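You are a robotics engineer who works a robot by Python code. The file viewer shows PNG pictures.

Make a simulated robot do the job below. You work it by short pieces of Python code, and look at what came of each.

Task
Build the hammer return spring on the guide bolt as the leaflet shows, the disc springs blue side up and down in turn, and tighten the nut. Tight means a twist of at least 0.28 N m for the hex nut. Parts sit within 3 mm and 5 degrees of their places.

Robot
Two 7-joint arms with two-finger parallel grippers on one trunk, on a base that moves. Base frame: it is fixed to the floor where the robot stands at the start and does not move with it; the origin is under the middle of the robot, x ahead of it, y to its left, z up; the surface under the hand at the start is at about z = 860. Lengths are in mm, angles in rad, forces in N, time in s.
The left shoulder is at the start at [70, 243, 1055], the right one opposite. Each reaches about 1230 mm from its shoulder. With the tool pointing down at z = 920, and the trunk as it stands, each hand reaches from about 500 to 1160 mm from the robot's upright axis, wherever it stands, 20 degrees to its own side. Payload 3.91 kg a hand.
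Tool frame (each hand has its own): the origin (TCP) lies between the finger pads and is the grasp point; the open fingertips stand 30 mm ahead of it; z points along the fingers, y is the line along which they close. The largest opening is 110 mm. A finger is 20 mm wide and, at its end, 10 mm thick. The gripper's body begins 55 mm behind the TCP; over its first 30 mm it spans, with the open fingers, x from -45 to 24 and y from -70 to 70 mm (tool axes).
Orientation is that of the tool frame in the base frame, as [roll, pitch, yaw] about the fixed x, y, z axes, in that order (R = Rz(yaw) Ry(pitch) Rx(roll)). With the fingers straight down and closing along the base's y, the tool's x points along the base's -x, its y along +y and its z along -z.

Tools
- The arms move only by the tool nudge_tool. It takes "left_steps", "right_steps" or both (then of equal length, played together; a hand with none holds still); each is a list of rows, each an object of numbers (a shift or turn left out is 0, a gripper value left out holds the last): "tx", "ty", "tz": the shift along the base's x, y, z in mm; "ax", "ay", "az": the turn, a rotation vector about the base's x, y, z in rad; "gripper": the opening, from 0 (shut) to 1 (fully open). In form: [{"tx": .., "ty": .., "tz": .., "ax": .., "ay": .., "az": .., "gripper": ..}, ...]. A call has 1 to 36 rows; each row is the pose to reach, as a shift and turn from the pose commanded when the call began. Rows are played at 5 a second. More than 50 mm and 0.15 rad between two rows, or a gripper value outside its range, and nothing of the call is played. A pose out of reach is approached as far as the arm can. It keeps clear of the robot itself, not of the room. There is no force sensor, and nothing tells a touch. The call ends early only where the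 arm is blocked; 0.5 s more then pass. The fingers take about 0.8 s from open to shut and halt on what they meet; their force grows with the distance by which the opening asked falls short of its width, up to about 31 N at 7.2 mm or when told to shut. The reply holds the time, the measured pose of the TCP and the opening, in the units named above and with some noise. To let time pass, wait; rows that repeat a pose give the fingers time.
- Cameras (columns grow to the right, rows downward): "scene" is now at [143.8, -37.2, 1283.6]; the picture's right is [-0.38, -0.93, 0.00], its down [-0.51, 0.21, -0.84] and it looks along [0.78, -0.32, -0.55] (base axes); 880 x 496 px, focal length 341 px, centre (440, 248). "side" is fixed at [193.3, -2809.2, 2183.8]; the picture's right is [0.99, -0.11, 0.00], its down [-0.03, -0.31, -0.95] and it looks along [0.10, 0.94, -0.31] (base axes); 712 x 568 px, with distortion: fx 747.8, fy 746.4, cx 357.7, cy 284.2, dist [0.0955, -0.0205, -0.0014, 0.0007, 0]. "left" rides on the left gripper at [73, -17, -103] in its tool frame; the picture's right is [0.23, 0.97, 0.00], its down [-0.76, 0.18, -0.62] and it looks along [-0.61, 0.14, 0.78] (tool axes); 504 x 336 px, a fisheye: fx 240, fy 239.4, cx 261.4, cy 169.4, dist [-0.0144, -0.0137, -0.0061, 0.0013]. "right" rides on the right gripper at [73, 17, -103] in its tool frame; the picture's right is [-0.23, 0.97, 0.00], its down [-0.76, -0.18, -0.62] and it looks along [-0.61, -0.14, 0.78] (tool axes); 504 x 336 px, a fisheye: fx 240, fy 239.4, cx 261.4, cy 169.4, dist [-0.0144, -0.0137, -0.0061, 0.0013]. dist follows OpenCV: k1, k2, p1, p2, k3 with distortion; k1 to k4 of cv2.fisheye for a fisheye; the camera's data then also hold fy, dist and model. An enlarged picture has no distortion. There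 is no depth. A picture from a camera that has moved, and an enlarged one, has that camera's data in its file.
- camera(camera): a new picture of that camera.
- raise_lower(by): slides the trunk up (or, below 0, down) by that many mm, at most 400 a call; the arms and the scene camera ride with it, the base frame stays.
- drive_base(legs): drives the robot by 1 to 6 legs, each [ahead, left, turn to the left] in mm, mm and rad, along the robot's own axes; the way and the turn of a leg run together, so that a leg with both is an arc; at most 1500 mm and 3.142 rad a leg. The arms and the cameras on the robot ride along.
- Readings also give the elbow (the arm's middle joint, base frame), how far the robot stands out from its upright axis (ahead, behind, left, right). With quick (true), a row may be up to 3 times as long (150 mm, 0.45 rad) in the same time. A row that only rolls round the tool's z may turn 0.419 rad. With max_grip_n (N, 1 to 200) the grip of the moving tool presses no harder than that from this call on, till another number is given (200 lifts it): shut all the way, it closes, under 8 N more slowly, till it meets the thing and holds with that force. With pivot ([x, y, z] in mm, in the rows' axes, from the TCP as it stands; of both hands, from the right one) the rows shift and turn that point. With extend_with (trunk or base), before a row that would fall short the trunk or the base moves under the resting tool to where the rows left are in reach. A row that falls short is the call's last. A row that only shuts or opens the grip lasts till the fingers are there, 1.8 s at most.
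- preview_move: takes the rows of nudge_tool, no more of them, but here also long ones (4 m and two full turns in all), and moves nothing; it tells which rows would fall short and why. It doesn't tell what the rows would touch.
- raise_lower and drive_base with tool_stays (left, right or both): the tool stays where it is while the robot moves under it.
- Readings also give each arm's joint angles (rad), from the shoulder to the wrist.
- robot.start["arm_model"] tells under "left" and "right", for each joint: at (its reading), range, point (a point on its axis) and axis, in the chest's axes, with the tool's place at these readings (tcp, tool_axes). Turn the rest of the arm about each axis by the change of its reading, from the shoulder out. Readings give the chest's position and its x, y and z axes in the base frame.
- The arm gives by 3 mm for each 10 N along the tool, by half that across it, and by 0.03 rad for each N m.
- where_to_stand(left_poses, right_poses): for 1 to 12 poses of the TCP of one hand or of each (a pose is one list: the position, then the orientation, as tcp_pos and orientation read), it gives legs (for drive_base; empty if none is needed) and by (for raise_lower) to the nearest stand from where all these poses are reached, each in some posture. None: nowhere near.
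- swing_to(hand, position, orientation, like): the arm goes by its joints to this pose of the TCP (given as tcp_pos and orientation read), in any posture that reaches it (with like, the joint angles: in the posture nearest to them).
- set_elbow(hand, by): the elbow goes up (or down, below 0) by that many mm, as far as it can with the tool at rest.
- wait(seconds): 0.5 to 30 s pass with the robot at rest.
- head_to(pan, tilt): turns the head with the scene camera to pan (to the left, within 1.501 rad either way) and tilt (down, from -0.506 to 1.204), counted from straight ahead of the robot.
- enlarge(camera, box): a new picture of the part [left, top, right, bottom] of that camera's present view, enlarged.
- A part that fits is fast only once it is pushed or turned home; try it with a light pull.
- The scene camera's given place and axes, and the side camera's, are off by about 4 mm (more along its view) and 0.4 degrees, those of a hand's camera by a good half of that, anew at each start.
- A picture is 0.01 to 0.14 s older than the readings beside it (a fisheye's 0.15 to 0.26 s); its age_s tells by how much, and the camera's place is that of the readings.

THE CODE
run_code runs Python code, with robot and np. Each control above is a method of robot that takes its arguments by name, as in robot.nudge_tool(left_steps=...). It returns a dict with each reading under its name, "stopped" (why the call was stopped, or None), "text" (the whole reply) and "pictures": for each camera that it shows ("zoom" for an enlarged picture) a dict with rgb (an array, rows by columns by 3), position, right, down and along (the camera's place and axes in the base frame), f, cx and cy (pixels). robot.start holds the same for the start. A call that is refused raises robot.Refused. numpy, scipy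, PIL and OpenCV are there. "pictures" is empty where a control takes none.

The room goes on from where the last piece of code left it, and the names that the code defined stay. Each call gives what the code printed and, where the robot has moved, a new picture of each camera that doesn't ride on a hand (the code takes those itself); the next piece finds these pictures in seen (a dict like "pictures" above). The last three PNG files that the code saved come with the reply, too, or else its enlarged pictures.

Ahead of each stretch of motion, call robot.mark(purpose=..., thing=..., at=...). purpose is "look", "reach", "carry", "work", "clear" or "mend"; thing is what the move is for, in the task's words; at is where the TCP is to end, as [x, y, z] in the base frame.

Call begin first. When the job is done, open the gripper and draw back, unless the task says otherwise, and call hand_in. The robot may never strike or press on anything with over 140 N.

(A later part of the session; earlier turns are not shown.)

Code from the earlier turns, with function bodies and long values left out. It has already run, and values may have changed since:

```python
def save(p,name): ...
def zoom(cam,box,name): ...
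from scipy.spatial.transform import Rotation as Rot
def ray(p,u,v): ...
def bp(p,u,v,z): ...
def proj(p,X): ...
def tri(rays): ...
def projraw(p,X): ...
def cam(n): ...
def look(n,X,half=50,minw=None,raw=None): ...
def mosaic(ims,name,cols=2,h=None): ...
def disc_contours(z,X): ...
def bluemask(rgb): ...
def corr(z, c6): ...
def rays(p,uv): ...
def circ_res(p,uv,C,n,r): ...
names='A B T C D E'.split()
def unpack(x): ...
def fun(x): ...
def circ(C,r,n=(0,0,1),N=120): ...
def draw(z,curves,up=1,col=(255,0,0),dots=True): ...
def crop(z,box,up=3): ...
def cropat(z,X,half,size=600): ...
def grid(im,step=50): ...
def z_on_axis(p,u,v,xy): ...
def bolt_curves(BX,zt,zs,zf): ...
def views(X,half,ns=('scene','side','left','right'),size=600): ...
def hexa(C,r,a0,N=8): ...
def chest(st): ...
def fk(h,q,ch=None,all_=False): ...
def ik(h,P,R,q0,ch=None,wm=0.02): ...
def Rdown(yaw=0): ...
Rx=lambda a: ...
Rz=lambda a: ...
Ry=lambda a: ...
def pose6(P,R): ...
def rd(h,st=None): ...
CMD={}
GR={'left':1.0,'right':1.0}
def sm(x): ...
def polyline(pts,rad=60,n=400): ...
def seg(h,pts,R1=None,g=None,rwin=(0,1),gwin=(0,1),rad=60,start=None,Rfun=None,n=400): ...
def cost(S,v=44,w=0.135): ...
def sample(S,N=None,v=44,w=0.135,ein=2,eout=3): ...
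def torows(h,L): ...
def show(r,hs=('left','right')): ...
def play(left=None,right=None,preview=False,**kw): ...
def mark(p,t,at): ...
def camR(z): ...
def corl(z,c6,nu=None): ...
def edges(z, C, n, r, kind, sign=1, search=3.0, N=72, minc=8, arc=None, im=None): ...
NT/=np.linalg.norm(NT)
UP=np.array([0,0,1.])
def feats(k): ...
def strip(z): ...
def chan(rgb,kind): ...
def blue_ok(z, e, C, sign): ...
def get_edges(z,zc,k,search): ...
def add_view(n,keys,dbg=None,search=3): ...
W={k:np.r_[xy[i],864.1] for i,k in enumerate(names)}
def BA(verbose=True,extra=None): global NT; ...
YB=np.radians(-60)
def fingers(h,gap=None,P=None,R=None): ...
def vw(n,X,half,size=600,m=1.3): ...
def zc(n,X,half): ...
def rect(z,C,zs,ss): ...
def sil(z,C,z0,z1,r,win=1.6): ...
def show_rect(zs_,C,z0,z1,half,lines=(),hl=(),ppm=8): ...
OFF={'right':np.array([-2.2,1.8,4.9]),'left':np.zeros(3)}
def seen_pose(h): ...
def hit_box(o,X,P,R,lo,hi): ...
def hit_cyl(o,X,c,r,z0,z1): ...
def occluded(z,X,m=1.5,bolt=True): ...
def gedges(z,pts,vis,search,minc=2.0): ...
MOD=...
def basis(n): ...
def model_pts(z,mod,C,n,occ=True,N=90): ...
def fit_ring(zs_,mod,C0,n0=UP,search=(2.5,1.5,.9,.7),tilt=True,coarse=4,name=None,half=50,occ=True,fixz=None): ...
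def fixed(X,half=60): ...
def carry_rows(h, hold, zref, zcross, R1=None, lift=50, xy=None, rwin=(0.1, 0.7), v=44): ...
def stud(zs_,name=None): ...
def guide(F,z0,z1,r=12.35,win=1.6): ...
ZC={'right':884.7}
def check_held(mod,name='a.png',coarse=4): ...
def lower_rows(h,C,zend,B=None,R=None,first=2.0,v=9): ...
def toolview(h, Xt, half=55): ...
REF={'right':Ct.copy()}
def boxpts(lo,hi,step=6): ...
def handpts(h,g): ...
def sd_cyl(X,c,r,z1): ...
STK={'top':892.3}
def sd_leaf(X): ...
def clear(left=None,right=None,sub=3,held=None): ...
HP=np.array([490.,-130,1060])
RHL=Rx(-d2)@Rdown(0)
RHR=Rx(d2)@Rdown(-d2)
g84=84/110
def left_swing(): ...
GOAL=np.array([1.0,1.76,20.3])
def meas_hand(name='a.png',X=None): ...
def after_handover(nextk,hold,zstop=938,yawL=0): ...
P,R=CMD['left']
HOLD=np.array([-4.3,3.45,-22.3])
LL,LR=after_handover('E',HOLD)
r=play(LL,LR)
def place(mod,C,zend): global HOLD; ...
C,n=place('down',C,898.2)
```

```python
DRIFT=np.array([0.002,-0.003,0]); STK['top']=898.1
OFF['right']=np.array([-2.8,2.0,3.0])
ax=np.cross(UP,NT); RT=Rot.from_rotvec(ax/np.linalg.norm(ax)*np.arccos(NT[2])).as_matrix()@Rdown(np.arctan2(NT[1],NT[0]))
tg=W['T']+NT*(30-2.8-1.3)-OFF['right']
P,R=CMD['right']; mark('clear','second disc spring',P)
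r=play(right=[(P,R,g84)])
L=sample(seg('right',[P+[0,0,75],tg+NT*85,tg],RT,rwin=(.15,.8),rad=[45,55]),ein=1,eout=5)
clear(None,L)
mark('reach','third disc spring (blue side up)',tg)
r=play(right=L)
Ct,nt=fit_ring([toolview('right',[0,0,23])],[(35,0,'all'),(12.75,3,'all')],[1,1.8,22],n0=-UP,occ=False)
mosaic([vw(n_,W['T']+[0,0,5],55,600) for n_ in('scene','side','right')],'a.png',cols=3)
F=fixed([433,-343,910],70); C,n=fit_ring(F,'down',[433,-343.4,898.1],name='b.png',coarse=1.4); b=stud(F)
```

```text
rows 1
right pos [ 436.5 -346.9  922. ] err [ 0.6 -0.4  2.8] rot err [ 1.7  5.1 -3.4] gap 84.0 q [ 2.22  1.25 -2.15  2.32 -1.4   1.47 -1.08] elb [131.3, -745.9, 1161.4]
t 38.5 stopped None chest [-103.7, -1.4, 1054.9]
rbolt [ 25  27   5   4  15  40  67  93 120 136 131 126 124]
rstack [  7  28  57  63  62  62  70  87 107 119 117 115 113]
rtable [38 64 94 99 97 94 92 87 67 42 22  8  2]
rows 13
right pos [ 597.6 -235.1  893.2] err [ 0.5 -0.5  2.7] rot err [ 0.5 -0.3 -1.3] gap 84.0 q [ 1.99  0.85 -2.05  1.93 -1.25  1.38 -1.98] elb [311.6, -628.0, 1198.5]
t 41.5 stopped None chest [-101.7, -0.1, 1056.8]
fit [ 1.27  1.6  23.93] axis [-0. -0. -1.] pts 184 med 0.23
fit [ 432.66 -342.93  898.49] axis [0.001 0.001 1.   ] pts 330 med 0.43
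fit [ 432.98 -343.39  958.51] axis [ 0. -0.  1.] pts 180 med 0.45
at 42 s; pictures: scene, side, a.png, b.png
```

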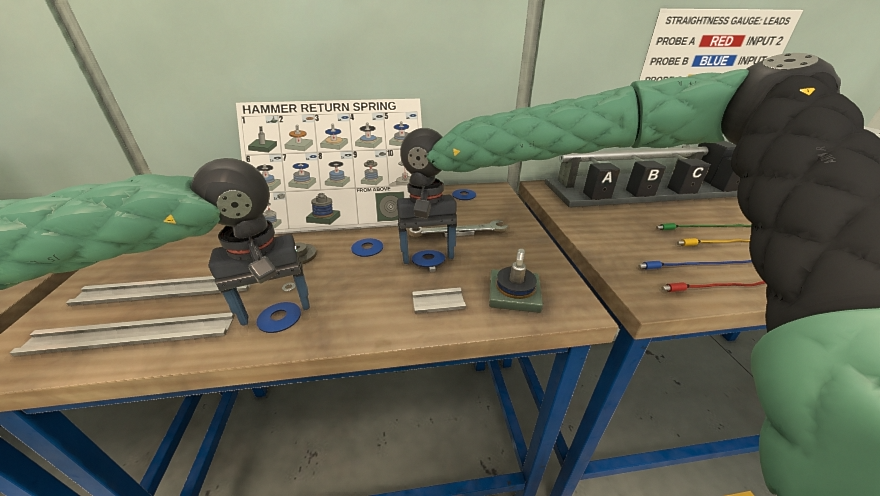

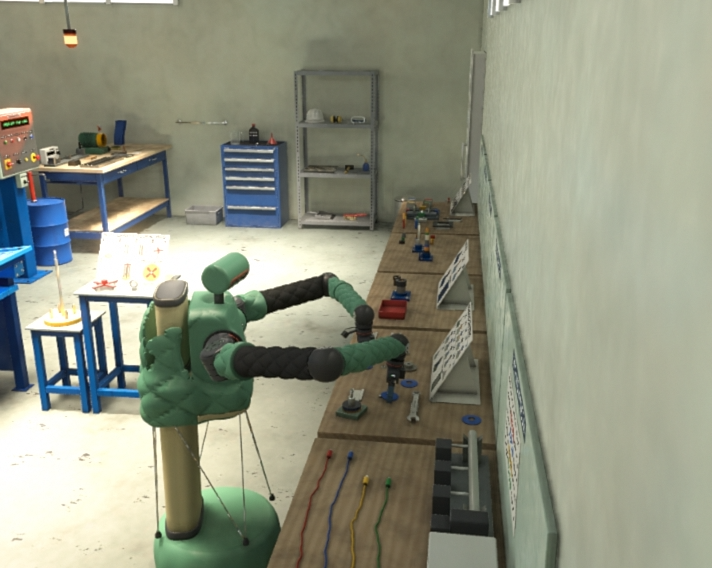

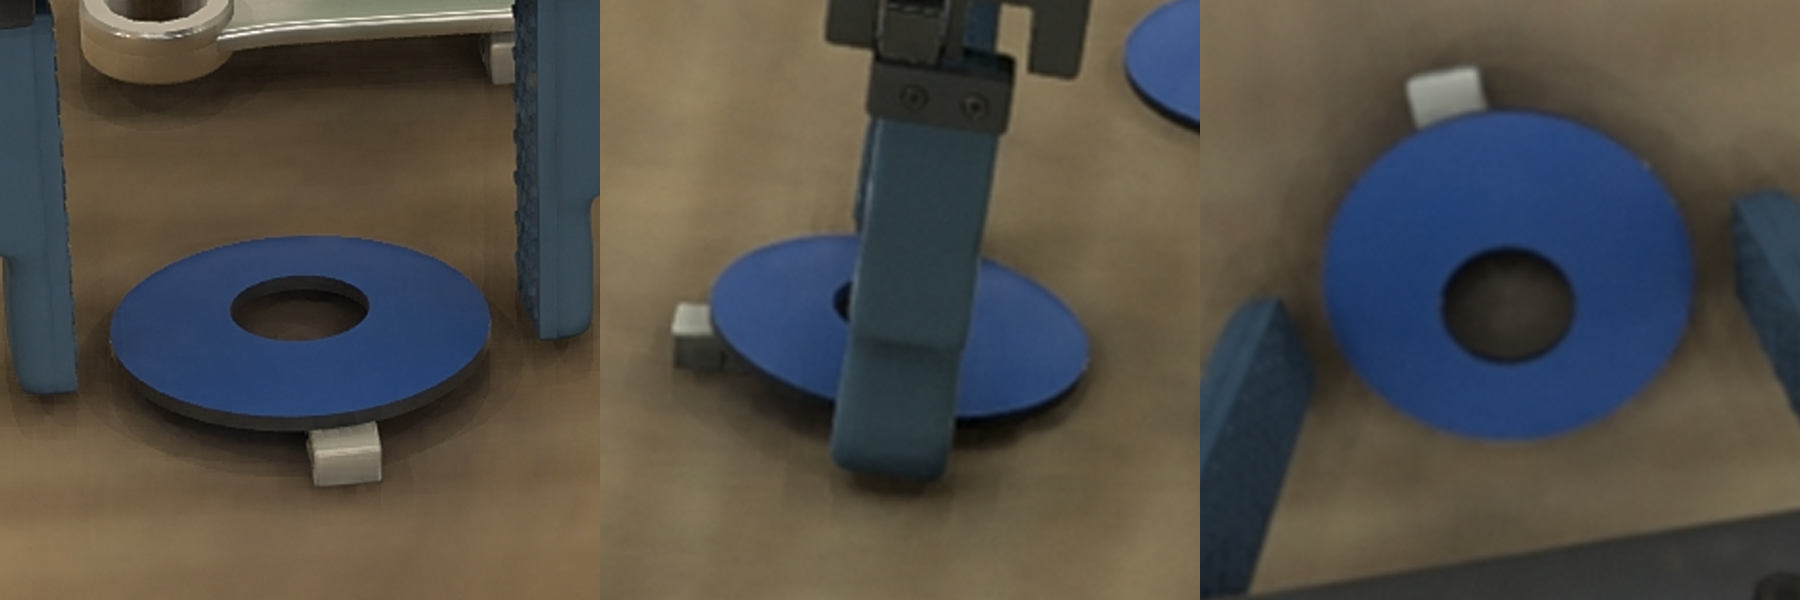

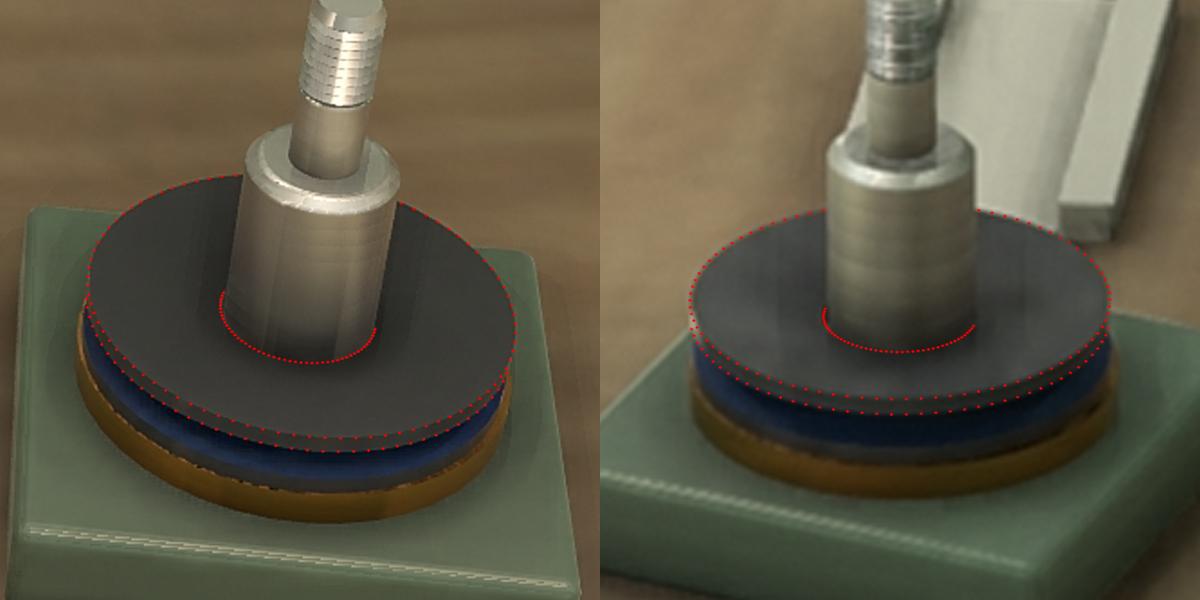

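```python
MOD['up']=[(35,0,'all'),(35,-3,'near'),(12.75,3,'all')];MOD['down']=[(35,0,'all'),(35,-3,'near'),(12.75,-3,'all')];STK['top']=898.5
P,R=CMD['right']; r=play(right=[(P,R,61/110)])
assert 66<r['right_finger_gap']<71
Ct,nt=fit_ring([toolview('right',[0,0,23])],[(35,0,'all'),(12.75,3,'all')],[1,1.8,22],n0=-UP,occ=False)
def hold_from_cam(Ct): return np.array([-3.0,2.1,3.0])+Rdown(YB)@(Ct-[1.9,1.76,-3.9])
HOLD=hold_from_cam(Ct); print(HOLD)
def to_bolt(zstop,lift,R1=None,zc_=1000,rwin=(.1,.7)):
    P0=CMD['right'][0]; B=W['bolt'][:2]
    end=np.r_[B,zstop]-HOLD; over=np.r_[B,zc_]-HOLD; u=(P0-over)[:2]/np.linalg.norm((P0-over)[:2])
    return sample(seg('right',[P0+lift,np.r_[over[:2]+u*70,over[2]],over,end],R1,rad=[40,45,28],rwin=rwin),v=42,ein=2,eout=5)
L=to_bolt(934,NT*50,Rdown(YB)); clear(None,L,held=['right'])
```

```text
rows 1
right pos [ 598.2 -233.8  891.9] err [1.1 0.8 1.4] rot err [2.9 1.3 0.5] gap 68.0 q [ 1.99  0.85 -2.04  1.93 -1.25  1.38 -1.98] elb [313.6, -627.2, 1197.9]
t 42.8 stopped None chest [-101.7, -0.1, 1056.7]
fit [ 1.42  1.72 21.79] axis [ 0.001 -0.002 -1.   ] pts 181 med 0.21
[ -2.7952   1.6693 -22.6934]
rbolt [126 129 117 102  85  69  54  41  35  34  26  24  20  18]
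rstack [115 122 105  90  82  79  80  84  92  92  69  50  38  31]
rtable [  4  21  47  70  84  96 108 120 130 130 107  88  75  69]
at 43 s; pictures: scene, side, 356_zoom.png
```

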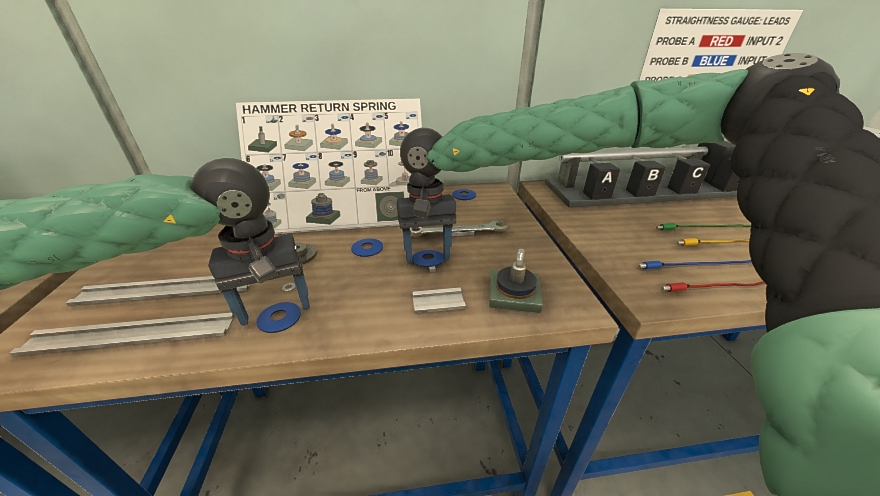

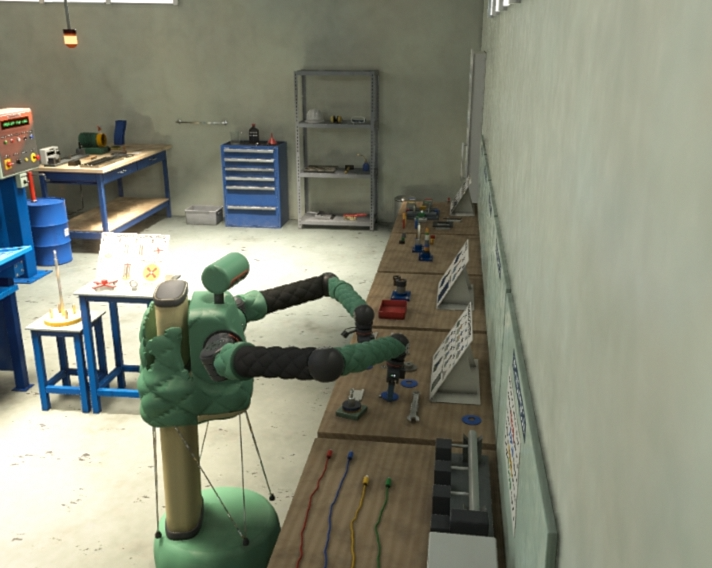

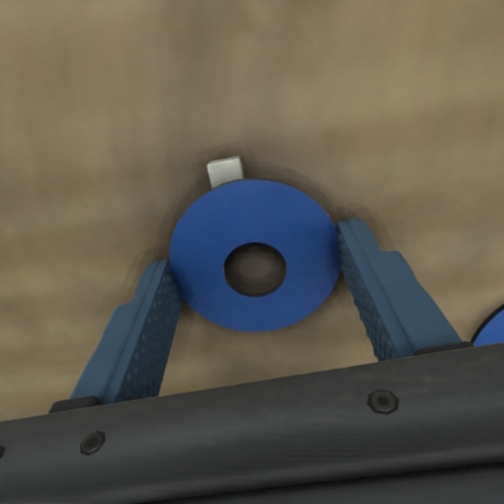

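```python
mark('carry','third disc spring (blue side up)',np.r_[W['bolt'][:2],903]-HOLD)
r=play(right=L)
C,n,b=check_held('up')
```

```text
rows 14
right pos [ 436.  -343.3  958.5] err [0.2 1.8 1.8] rot err [-3.9  0.7 -2.4] gap 68.0 q [ 2.3   1.23 -2.15  2.31 -1.34  1.51 -1.09] elb [127.7, -742.8, 1178.7]
t 45.9 stopped None chest [-102.8, -2.1, 1052.7]
fit [ 433.25 -342.91  934.29] axis [0.001 0.004 1.   ] pts 311 med 0.39
fit [ 433.04 -343.43  958.51] axis [ 0. -0.  1.] pts 178 med 0.46
off axis [0.25 0.49] stud [ 0.04 -0.03 -0.09] held-cmd [ -2.54   2.16 -22.41]
at 46 s; pictures: scene, side, a.png
```

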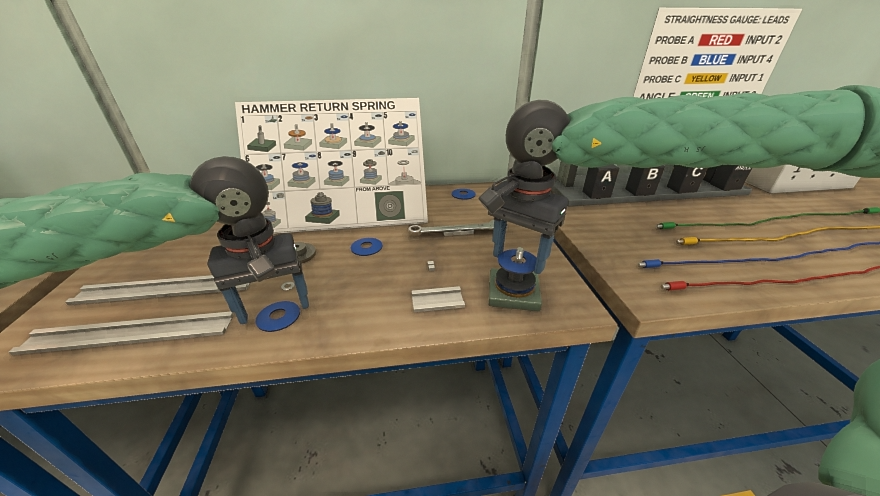

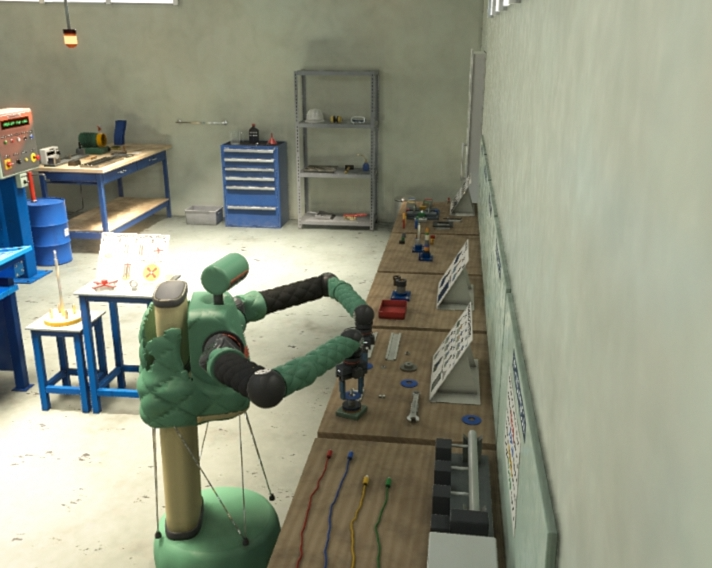

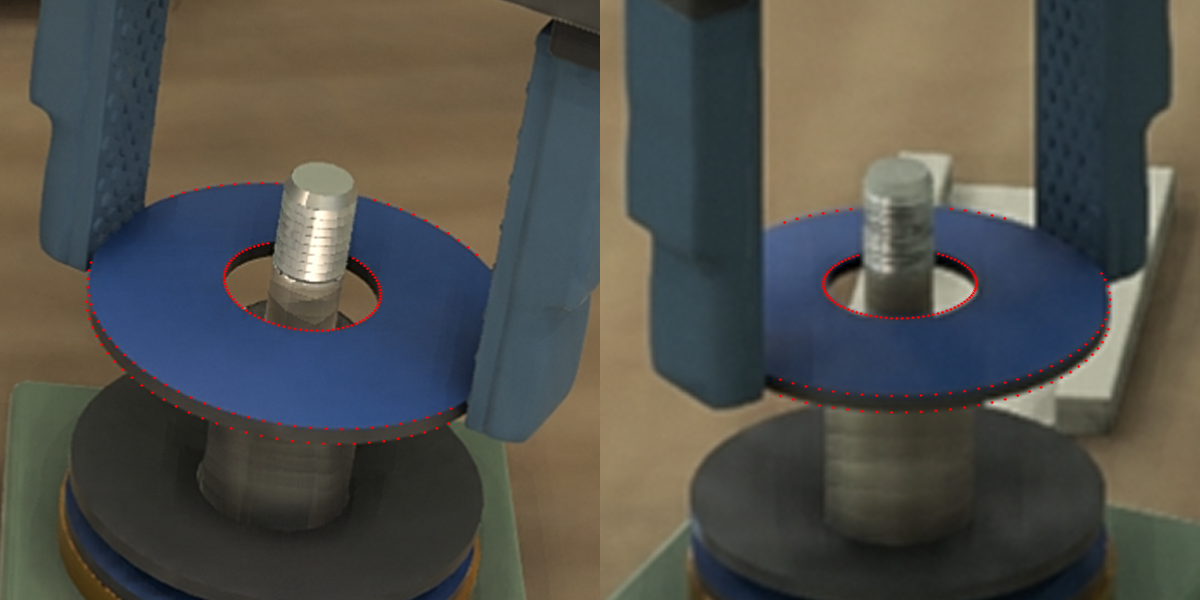

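```python
C,n=place('up',C,902.7)
STK['top']=904.5
P,R=CMD['right']
def to_wait(k):
    P,R=CMD['right']
    wait_=np.array([493.6,-189,1057.5])+WADJ
    SR=seg('right',[P+[0,0,85],wait_+[0,-35,0],wait_],RHR,rwin=(.17,.95),rad=[45,40],start=(P,R,g84))
    LR=sample(SR)
    tg=np.r_[W[k][:2]-OFF['left'][:2],ZC['left']]
    return LR,tg
WADJ=np.zeros(3)
Ct,nt=fit_ring([toolview('left',[0,0,40])],[(35,0,'all'),(12.75,3,'all')],[2,1,39.5],n0=-UP,occ=False); print(rd('left')[0],CMD['left'][0])
```

```text
rows 6
right pos [ 435.9 -346.2  928.2] err [ 0.3 -0.5  3.1] rot err [-0.8  1.4 -1.4] gap 68.0 q [ 2.22  1.25 -2.13  2.32 -1.39  1.48 -1.09] elb [131.1, -743.8, 1160.5]
t 47.5 stopped None chest [-102.9, -1.6, 1052.2]
fit [ 433.06 -343.99  903.24] axis [0.001 0.001 1.   ] pts 233 med 0.35
off [ 0.06 -0.59] held-cmd [ -2.54   1.66 -21.87]
fit [ 433.12 -343.62  958.4 ] axis [0. 0. 1.] pts 176 med 0.6
fit [-1.86 -0.23 39.42] axis [-0.    -0.004 -1.   ] pts 184 med 0.39
[528.7  62.3 902.7] [530.7637  61.0323 901.    ]
at 47 s; pictures: scene, side, a.png
```

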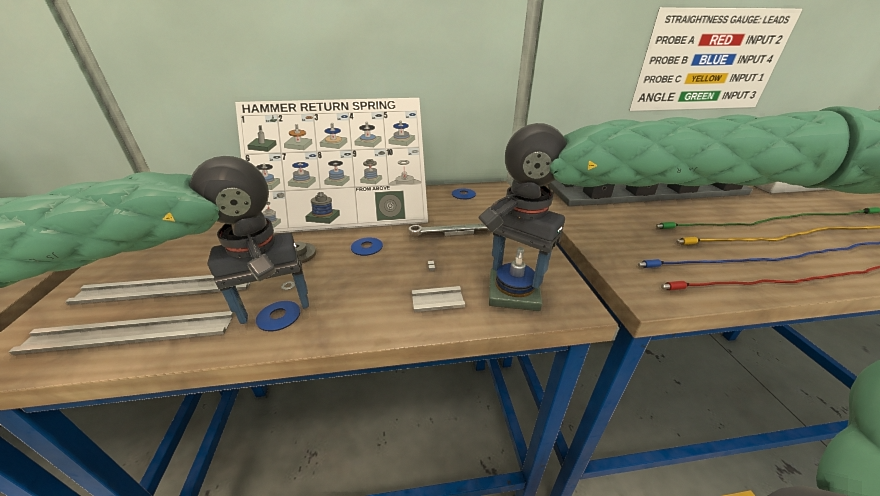

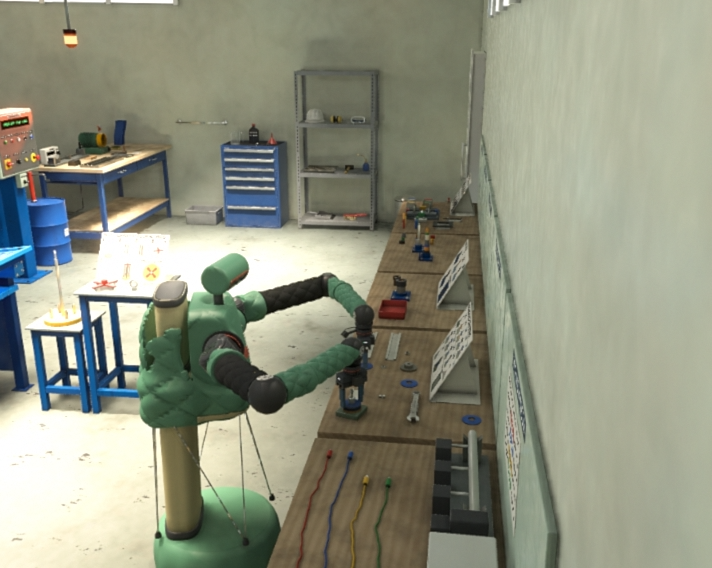

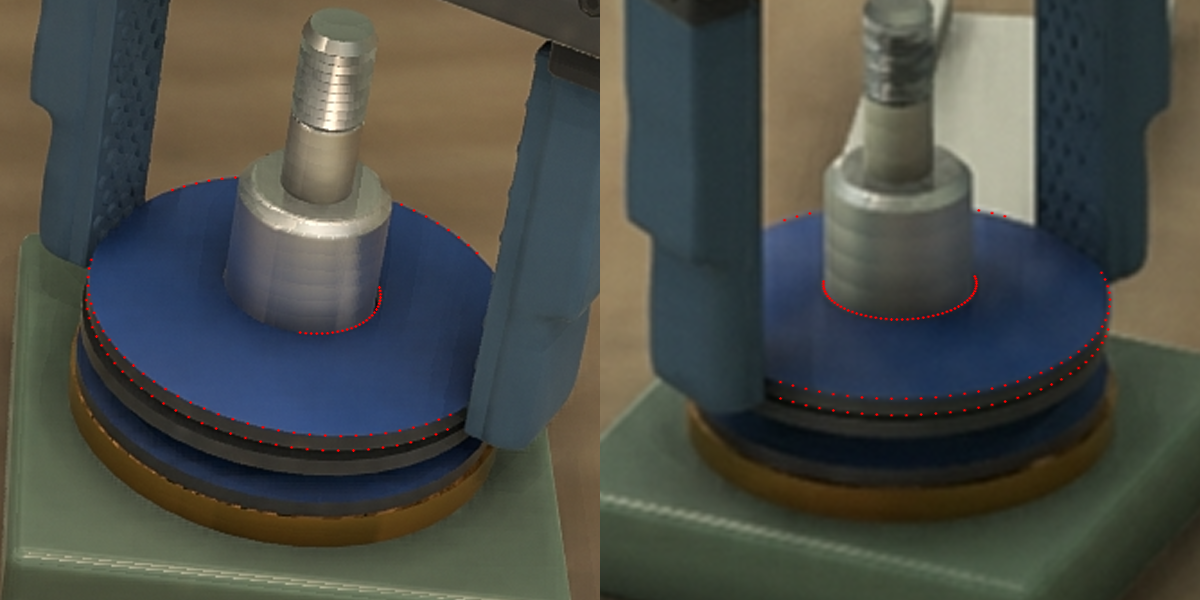

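```python
DRIFT=np.array([0.001,-0.001,0])
def soft(L,prev=None,f=0.88):
    a=L[-2];b=L[-1]
    R=Rot.from_rotvec(f*Rot.from_matrix(b[1]@a[1].T).as_rotvec()).as_matrix()@a[1]
    return L[:-1]+[(a[0]+(b[0]-a[0])*f,R,b[2]),b]
def left_pick(Ct,press=0.8):
    Pl,Rl=CMD['left']; d=Rl@(Ct-REF['left']); tg=Pl+d-[0,0,press]
    return [(Pl+d*[1,1,.6],Rl,g84),(tg,Rl,g84),(tg,Rl,g84)],tg
LL,tg=left_pick(Ct); print(tg)
P,R=CMD['right']
mark('reach','fourth disc spring (to be turned blue side down)',tg)
r=play(LL[:2],[(P,R,g84)]*2)
r=play(left=[(tg,CMD['left'][1],61/110)]); print(r['right_finger_gap'])
assert 66<r['left_finger_gap']<71
Cl,nl=fit_ring([toolview('left',[0,0,27])],[(35,0,'all'),(12.75,3,'all')],REF['left'],n0=-UP,occ=False)
def both_swing():
    LR,_=to_wait('E')
    P,R=CMD['right'];wait_=LR[-1][0]
    SR=seg('right',[P+[0,0,85],wait_+[0,-35,0],wait_],RHR,rwin=(.17,.95),rad=[45,40])
    P,R=CMD['left']; end=HP+[0,30,0]-OFF['left']
    SL=seg('left',[P+[0,0,60],end+[0,45,-20],end],RHL,rwin=(.1,.92),rad=[45,45])
    N=max(len(sample(SR)),len(sample(SL)))
    return soft(sample(SL,N=N)),soft(sample(SR,N=N))
LL,LR=both_swing(); clear(LL,LR,held=['left'])
```

```text
[532.1013  59.4762 888.3183]
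rows 2
left pos [530.5  58.8 889.4] err [-1.6 -0.7  1.1] rot err [-2.6 -1.   2.6] gap 83.8 q [ 1.59  0.67 -1.53  2.08 -1.54  1.61 -1.73] elb [406.2, 549.9, 1063.9]
right pos [ 436.  -346.   926.9] err [ 0.4 -0.3  1.8] rot err [ 0.9  2.4 -1.4] gap 83.8 q [ 2.22  1.25 -2.13  2.32 -1.39  1.48 -1.09] elb [127.9, -745.7, 1157.4]
t 48.2 stopped None chest [-104.2, -1.9, 1052.2]
rows 1
left pos [530.9  60.9 890.2] err [-1.2  1.4  1.9] rot err [-0.6 -0.   2.6] gap 67.7 q [ 1.59  0.67 -1.53  2.08 -1.54  1.61 -1.73] elb [405.7, 550.9, 1063.0]
t 49.4 stopped None chest [-104.3, -1.7, 1052.2]
83.8
fit [ 0.2   1.38 27.22] axis [ 0.002 -0.001 -1.   ] pts 184 med 0.45
ltable [  3  19  38  52  61  68  74  80  88  96 105 113 113 115 119 124 127]
rbolt [29 29 32 29 30 36 46 59 73 68 65 65 66 62 57 57 57]
rstack [  7  19  44  62  73  81  87  94 103 114 118 115 114 114 111 111 111]
rtable [ 42  61  87 105 117 125 131 136 142 149 156 159 157 156 155 155 155]
hands [240 241 247 257 261 244 221 200 180 161 144 125 103  77  49  31  29]
at 49 s; pictures: scene, side, 375_zoom.png
```

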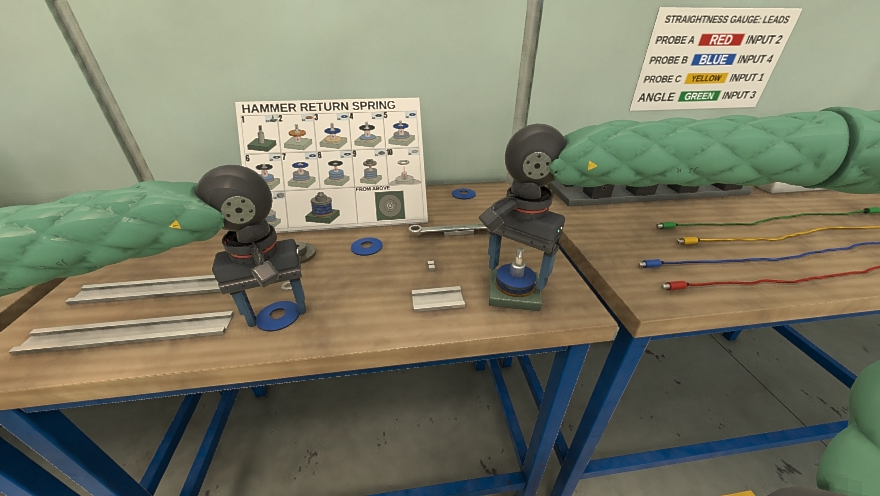

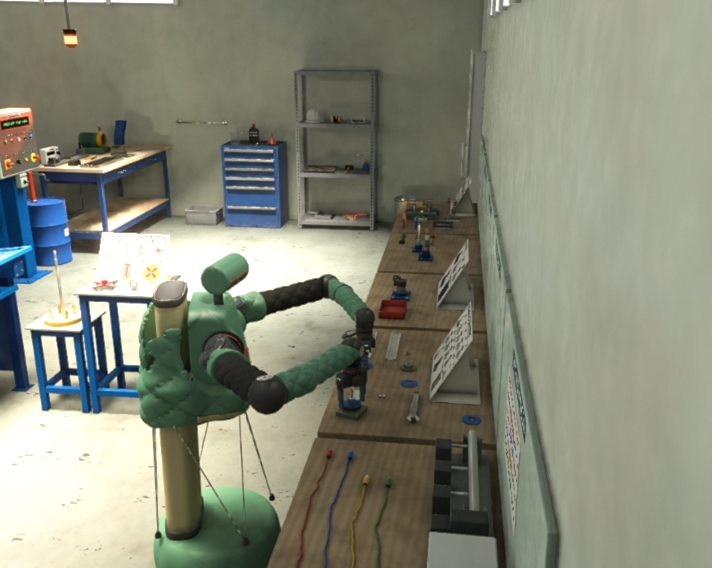

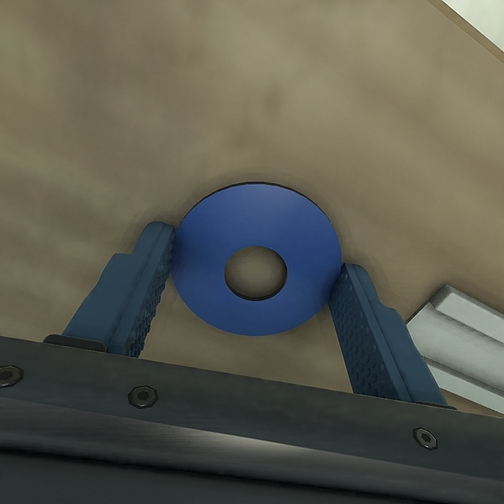

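```python
mark('carry','fourth disc spring, to the right hand to turn it over',LL[-1][0])
r=play(LL,LR)
Cl,nl=fit_ring([toolview('left',[0,0,27])],[(35,0,'all'),(12.75,3,'all')],REF['left'],n0=-UP,occ=False)
Cd,nd=meas_hand(X=np.array([1.5,2,55.]))
Pl,Rl=rd('left');Pr,Rr=rd('right'); print('by readings',Rr.T@(Pl+Rl@[0,0,30]-Pr))
```

```text
rows 17
left pos [ 491.3 -100.3 1060.1] err [-1.   0.4  0.7] rot err [ 3.2 -1.   2.6] gap 67.7 q [ 1.13  0.65 -1.04  2.19 -1.35  0.42 -1.93] elb [373.3, 544.5, 882.4]
right pos [ 493.9 -188.3 1059.7] err [0.3 0.7 2.2] rot err [-3.   5.   1.8] gap 83.8 q [ 1.8   1.27 -1.81  2.19  0.11  0.66 -1.66] elb [149.4, -748.0, 1091.3]
t 53.3 stopped None chest [-103.0, -1.5, 1055.2]
fit [ 0.32  1.42 27.22] axis [ 0.004 -0.001 -1.   ] pts 178 med 0.72
fit [ 2.02 -0.26 55.76] axis [-0. -0. -1.] pts 177 med 0.73
fit [ 2.08 -0.25 55.59] axis [-0.005 -0.002 -1.   ] pts 177 med 0.66
by readings [ 0.4657 -2.4198 58.0035]
at 53 s; pictures: scene, side, a.png
```

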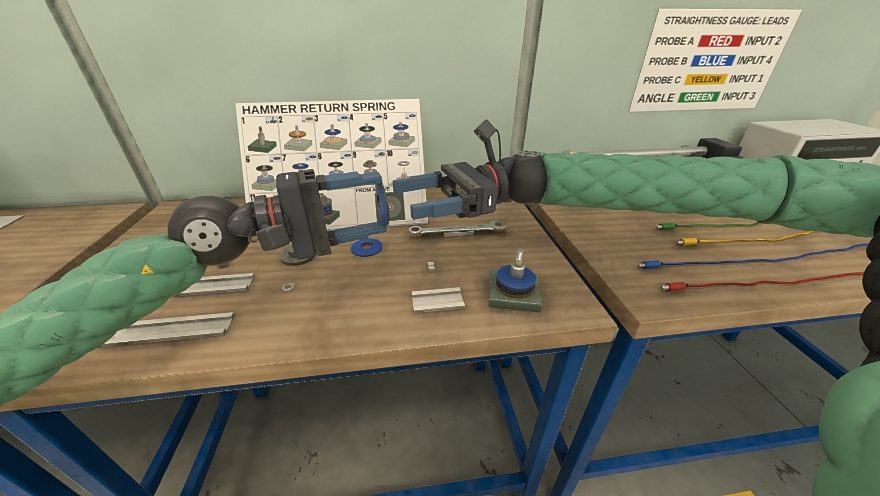

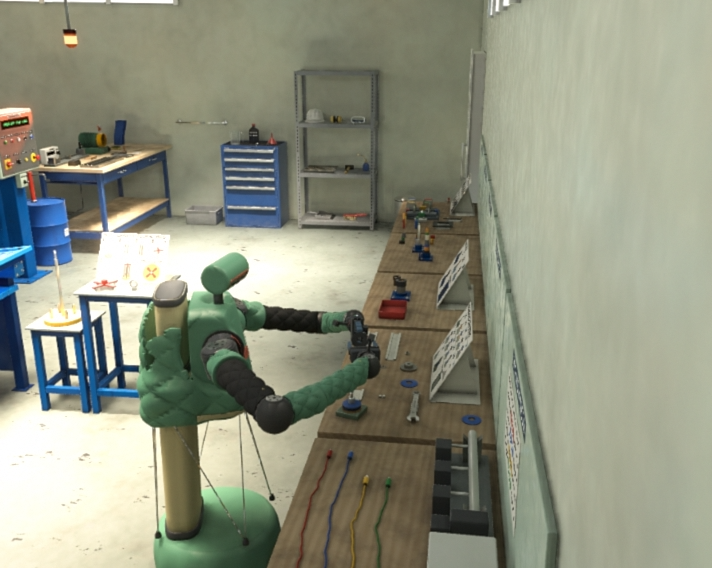

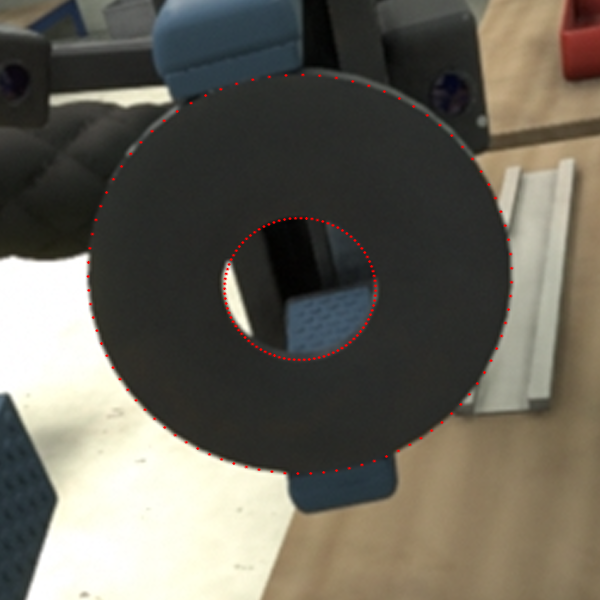

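```python
def take(d_tool,name):
    P,R=CMD['right']; d=R@np.array(d_tool); tg=P+d
    mark('reach',name,tg)
    L=soft(sample(seg('right',[P+d*[1,.4,1],tg],rad=10),v=16,ein=1,eout=2))
    r=play(right=L+[(tg,R,61/110)])
    print('left gap',r['left_finger_gap'])
    Cd,nd=meas_hand(); print(Cd-GOAL)
    mosaic([vw(n_,HP,60,600) for n_ in('scene','left')],'b.png',cols=2); return Cd
Cd=take([0.3,-2.1,34.8],'fourth disc spring in the left hand')
```

```text
rows 6
right pos [ 491.7 -153.1 1060.3] err [0.2 1.1 2.5] rot err [-0.3  4.8  2.8] gap 67.6 q [ 1.77  1.22 -1.78  2.21  0.13  0.59 -1.67] elb [178.0, -737.5, 1091.5]
t 55.8 stopped None chest [-102.8, -1.4, 1055.3]
left gap 67.6
fit [ 0.97  1.63 21.8 ] axis [-0. -0. -1.] pts 172 med 0.88
fit [ 1.04  1.66 21.63] axis [-0.004 -0.    -1.   ] pts 172 med 0.86
[ 0.0408 -0.1036  1.3276]
at 56 s; pictures: scene, side, a.png, b.png
```

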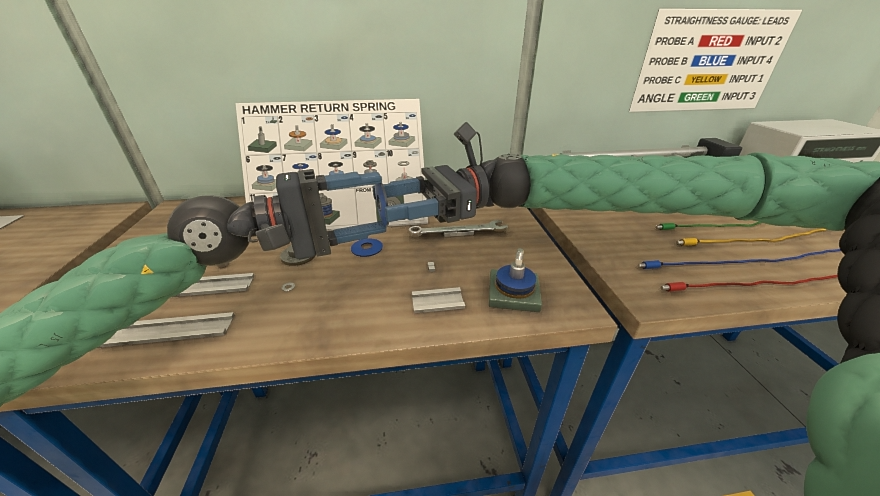

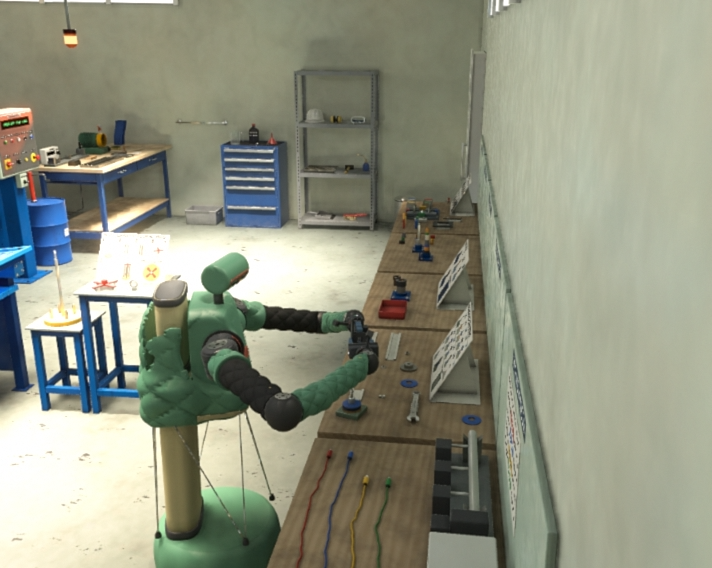

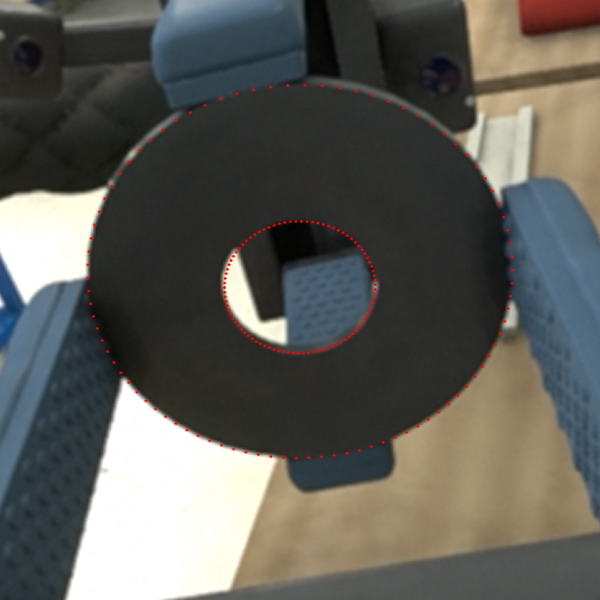

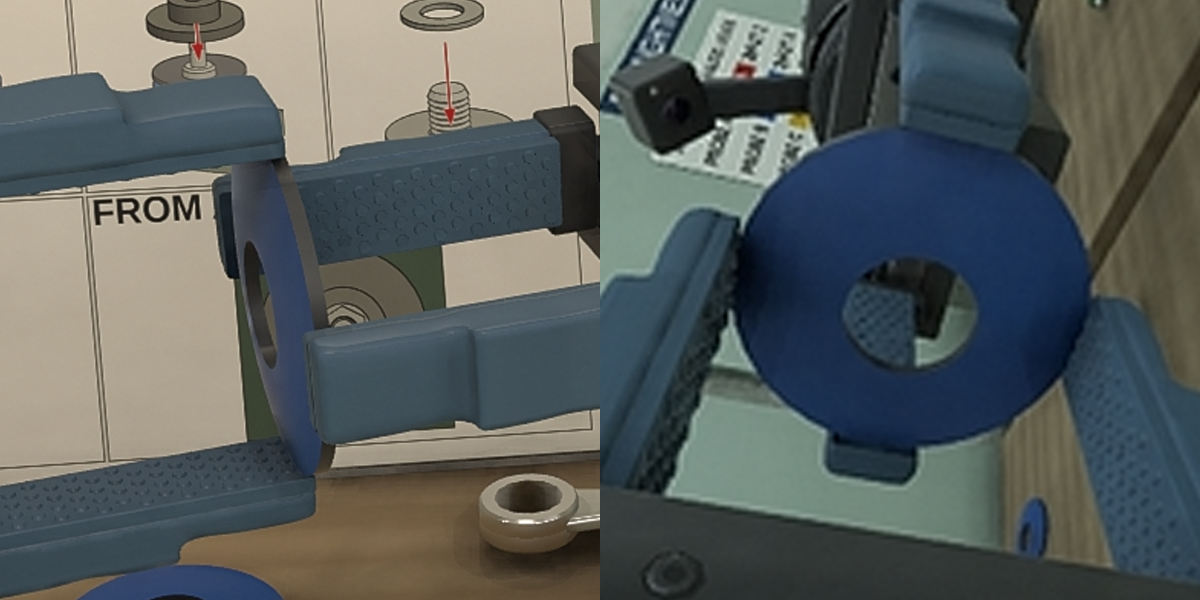

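```python
P,R=CMD['left']; mark('clear','fourth disc spring (now in the right hand)',P)
r=play(left=[(P,R,g84)]); print(r['right_finger_gap'])
HOLD=hold_from_cam(Cd)+[0.4,0,0.8]; print(HOLD)
LL,LR=after_handover('C',HOLD); LL=soft(LL);LR=soft(LR)
clear(LL,LR,held=['right'])
```

```text
rows 1
left pos [ 490.5  -99.2 1061.4] err [-1.8  1.5  2. ] rot err [-1.8  4.   3.6] gap 83.8 q [ 1.13  0.65 -1.04  2.19 -1.35  0.42 -1.93] elb [372.6, 541.5, 880.9]
t 56.7 stopped None chest [-102.8, -1.4, 1055.3]
67.6
[ -2.2601   1.3041 -21.7276]
ltable [127 126 124 122 115 109 104 100  97  94  92  91  88  80  64  39  20  12  11]
rbolt [59 67 79 86 89 91 97 90 80 72 68 67 63 49 29 24 22 19 19]
rstack [113 119 127 129 134 134 126 121 118 118 119 120 116  97  70  49  35  29  28]
hands [  7  34  60  68  73  81  93 108 125 144 159 162 161 162 161 160 160 160 160]
at 57 s; pictures: scene, side
```

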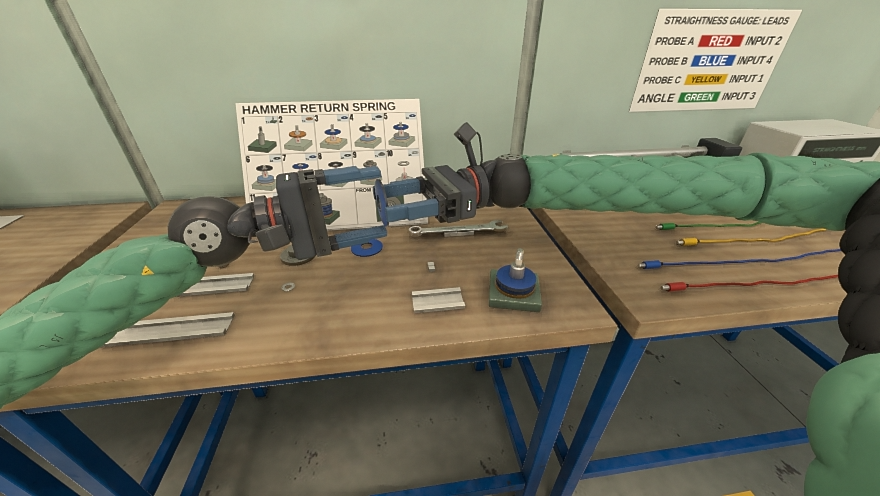

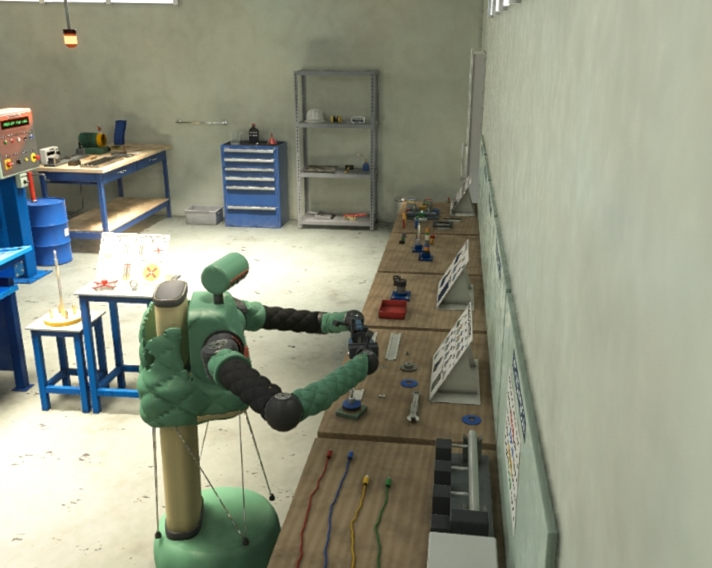

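```python
mark('carry','fourth disc spring (blue side down)',np.r_[W['bolt'][:2],910.5]-HOLD)
r=play(LL,LR)
C,n,b=check_held('down')
```

```text
rows 19
left pos [ 687.2 -122.3  902.4] err [-1.4  0.5  1.4] rot err [ 1.6 -1.  -1.6] gap 83.8 q [ 1.66  0.26 -1.61  1.52 -1.49  1.55 -1.88] elb [490.4, 345.4, 1102.1]
right pos [ 435.1 -345.3  962.2] err [-0.2 -0.6  2.5] rot err [ 3.2 -3.5  1.6] gap 67.6 q [ 2.29  1.24 -2.13  2.31 -1.33  1.52 -1.09] elb [127.7, -741.3, 1175.8]
t 61.0 stopped None chest [-101.7, -3.2, 1055.1]
fit [ 432.52 -342.99  938.7 ] axis [ 0.001 -0.002  1.   ] pts 298 med 0.46
fit [ 432.99 -343.41  958.51] axis [ 0. -0.  1.] pts 184 med 0.42
off axis [-0.48  0.41] stud [-0.01 -0.01 -0.09] held-cmd [ -2.74   1.72 -21.03]
at 61 s; pictures: scene, side, a.png
```

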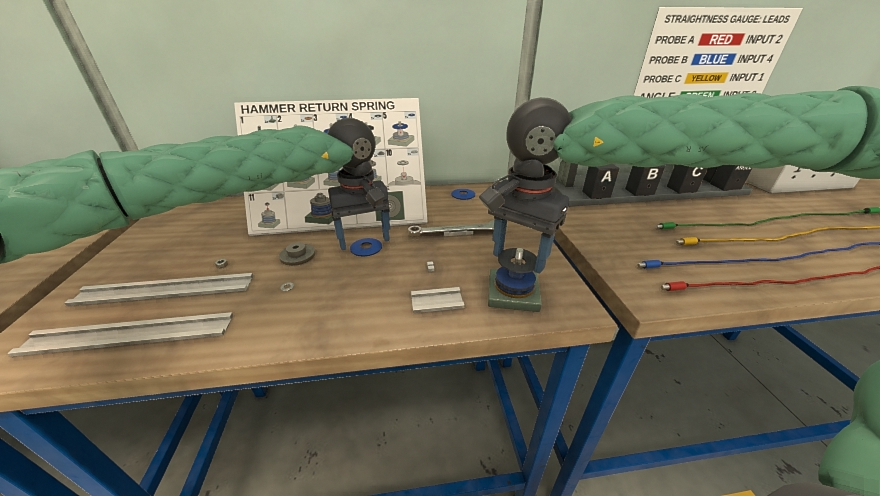

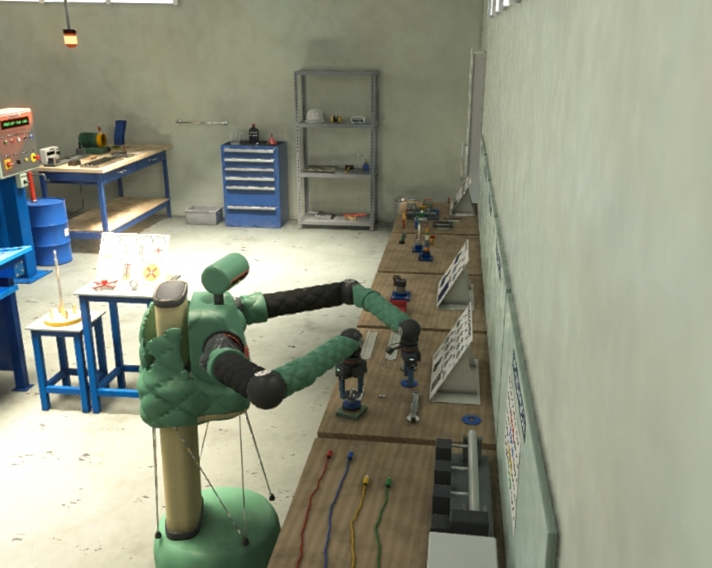

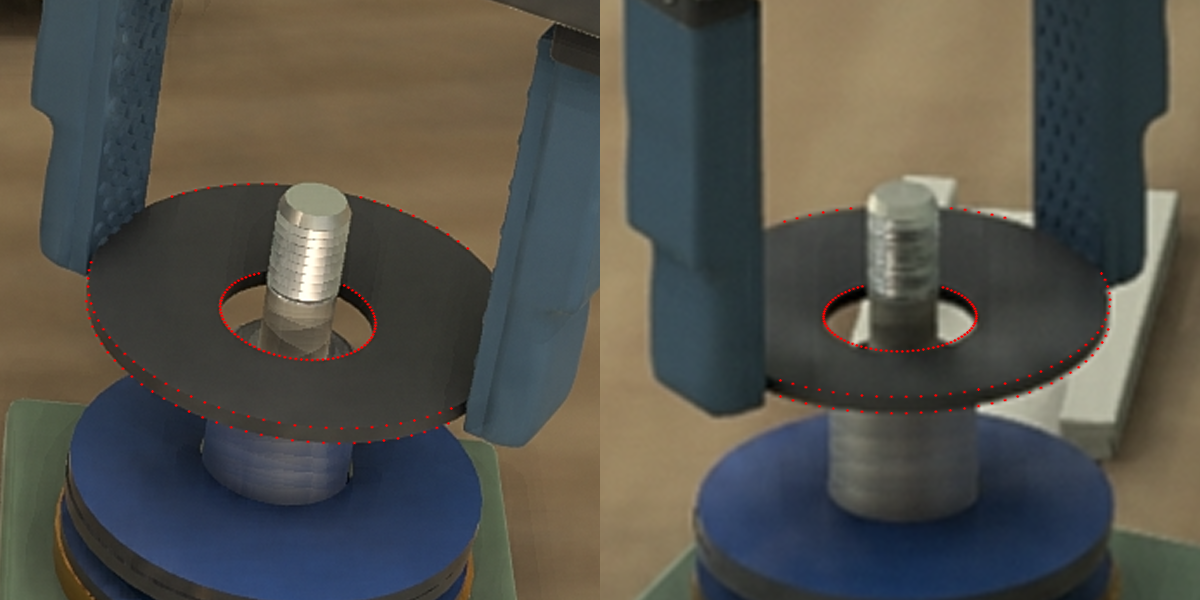

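```python
C,n=place('down',C,910.3)
STK['top']=910.5
P,R=CMD['right']
tgA=np.r_[W['A'][:2]-[-2.5,1.6],ZC['right']+0.3]; RA=Rdown(np.radians(-20))
LA=soft(sample(seg('right',[P+[0,0,80],tgA+[0,0,85],tgA],RA,rwin=(.15,.7),rad=[35,60],start=(P,R,g84)),ein=1,eout=5))
sv=GR['right'];GR['right']=g84;clear(None,LA);_=play(right=LA,preview=True);GR['right']=sv
```

```text
rows 6
right pos [ 435.8 -344.3  934.6] err [0.  0.8 3.3] rot err [ 1.4 -4.5  1.6] gap 67.6 q [ 2.24  1.24 -2.14  2.32 -1.39  1.48 -1.08] elb [128.8, -747.0, 1165.8]
t 62.5 stopped None chest [-101.9, -3.0, 1055.1]
fit [ 433.33 -343.56  910.68] axis [ 0.    -0.003  1.   ] pts 238 med 0.32
off [ 0.33 -0.16] held-cmd [ -2.44   1.59 -20.65]
fit [ 433.   -343.41  958.5 ] axis [0. 0. 1.] pts 184 med 0.57
rbolt [ 30  31  25  33  67 111 156 179 209 243 281 314 332 334 331 330 330]
rstack [  7  31  62  68  74 101 141 185 219 246 278 307 320 316 312 311 311]
rtable [ 51  80 112 116 112 108 104 100  96  92  87  69  43  21   7   0   0]
rleaf [260 267 246 211 176 144 114  85  63  54  49  48  48  53  59  62  64]
rwall [434 430 391 349 309 270 233 195 157 116  73  42  30  28  28  28  28]
preview 17 every row is in reach
at 63 s; pictures: scene, side, a.png
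```

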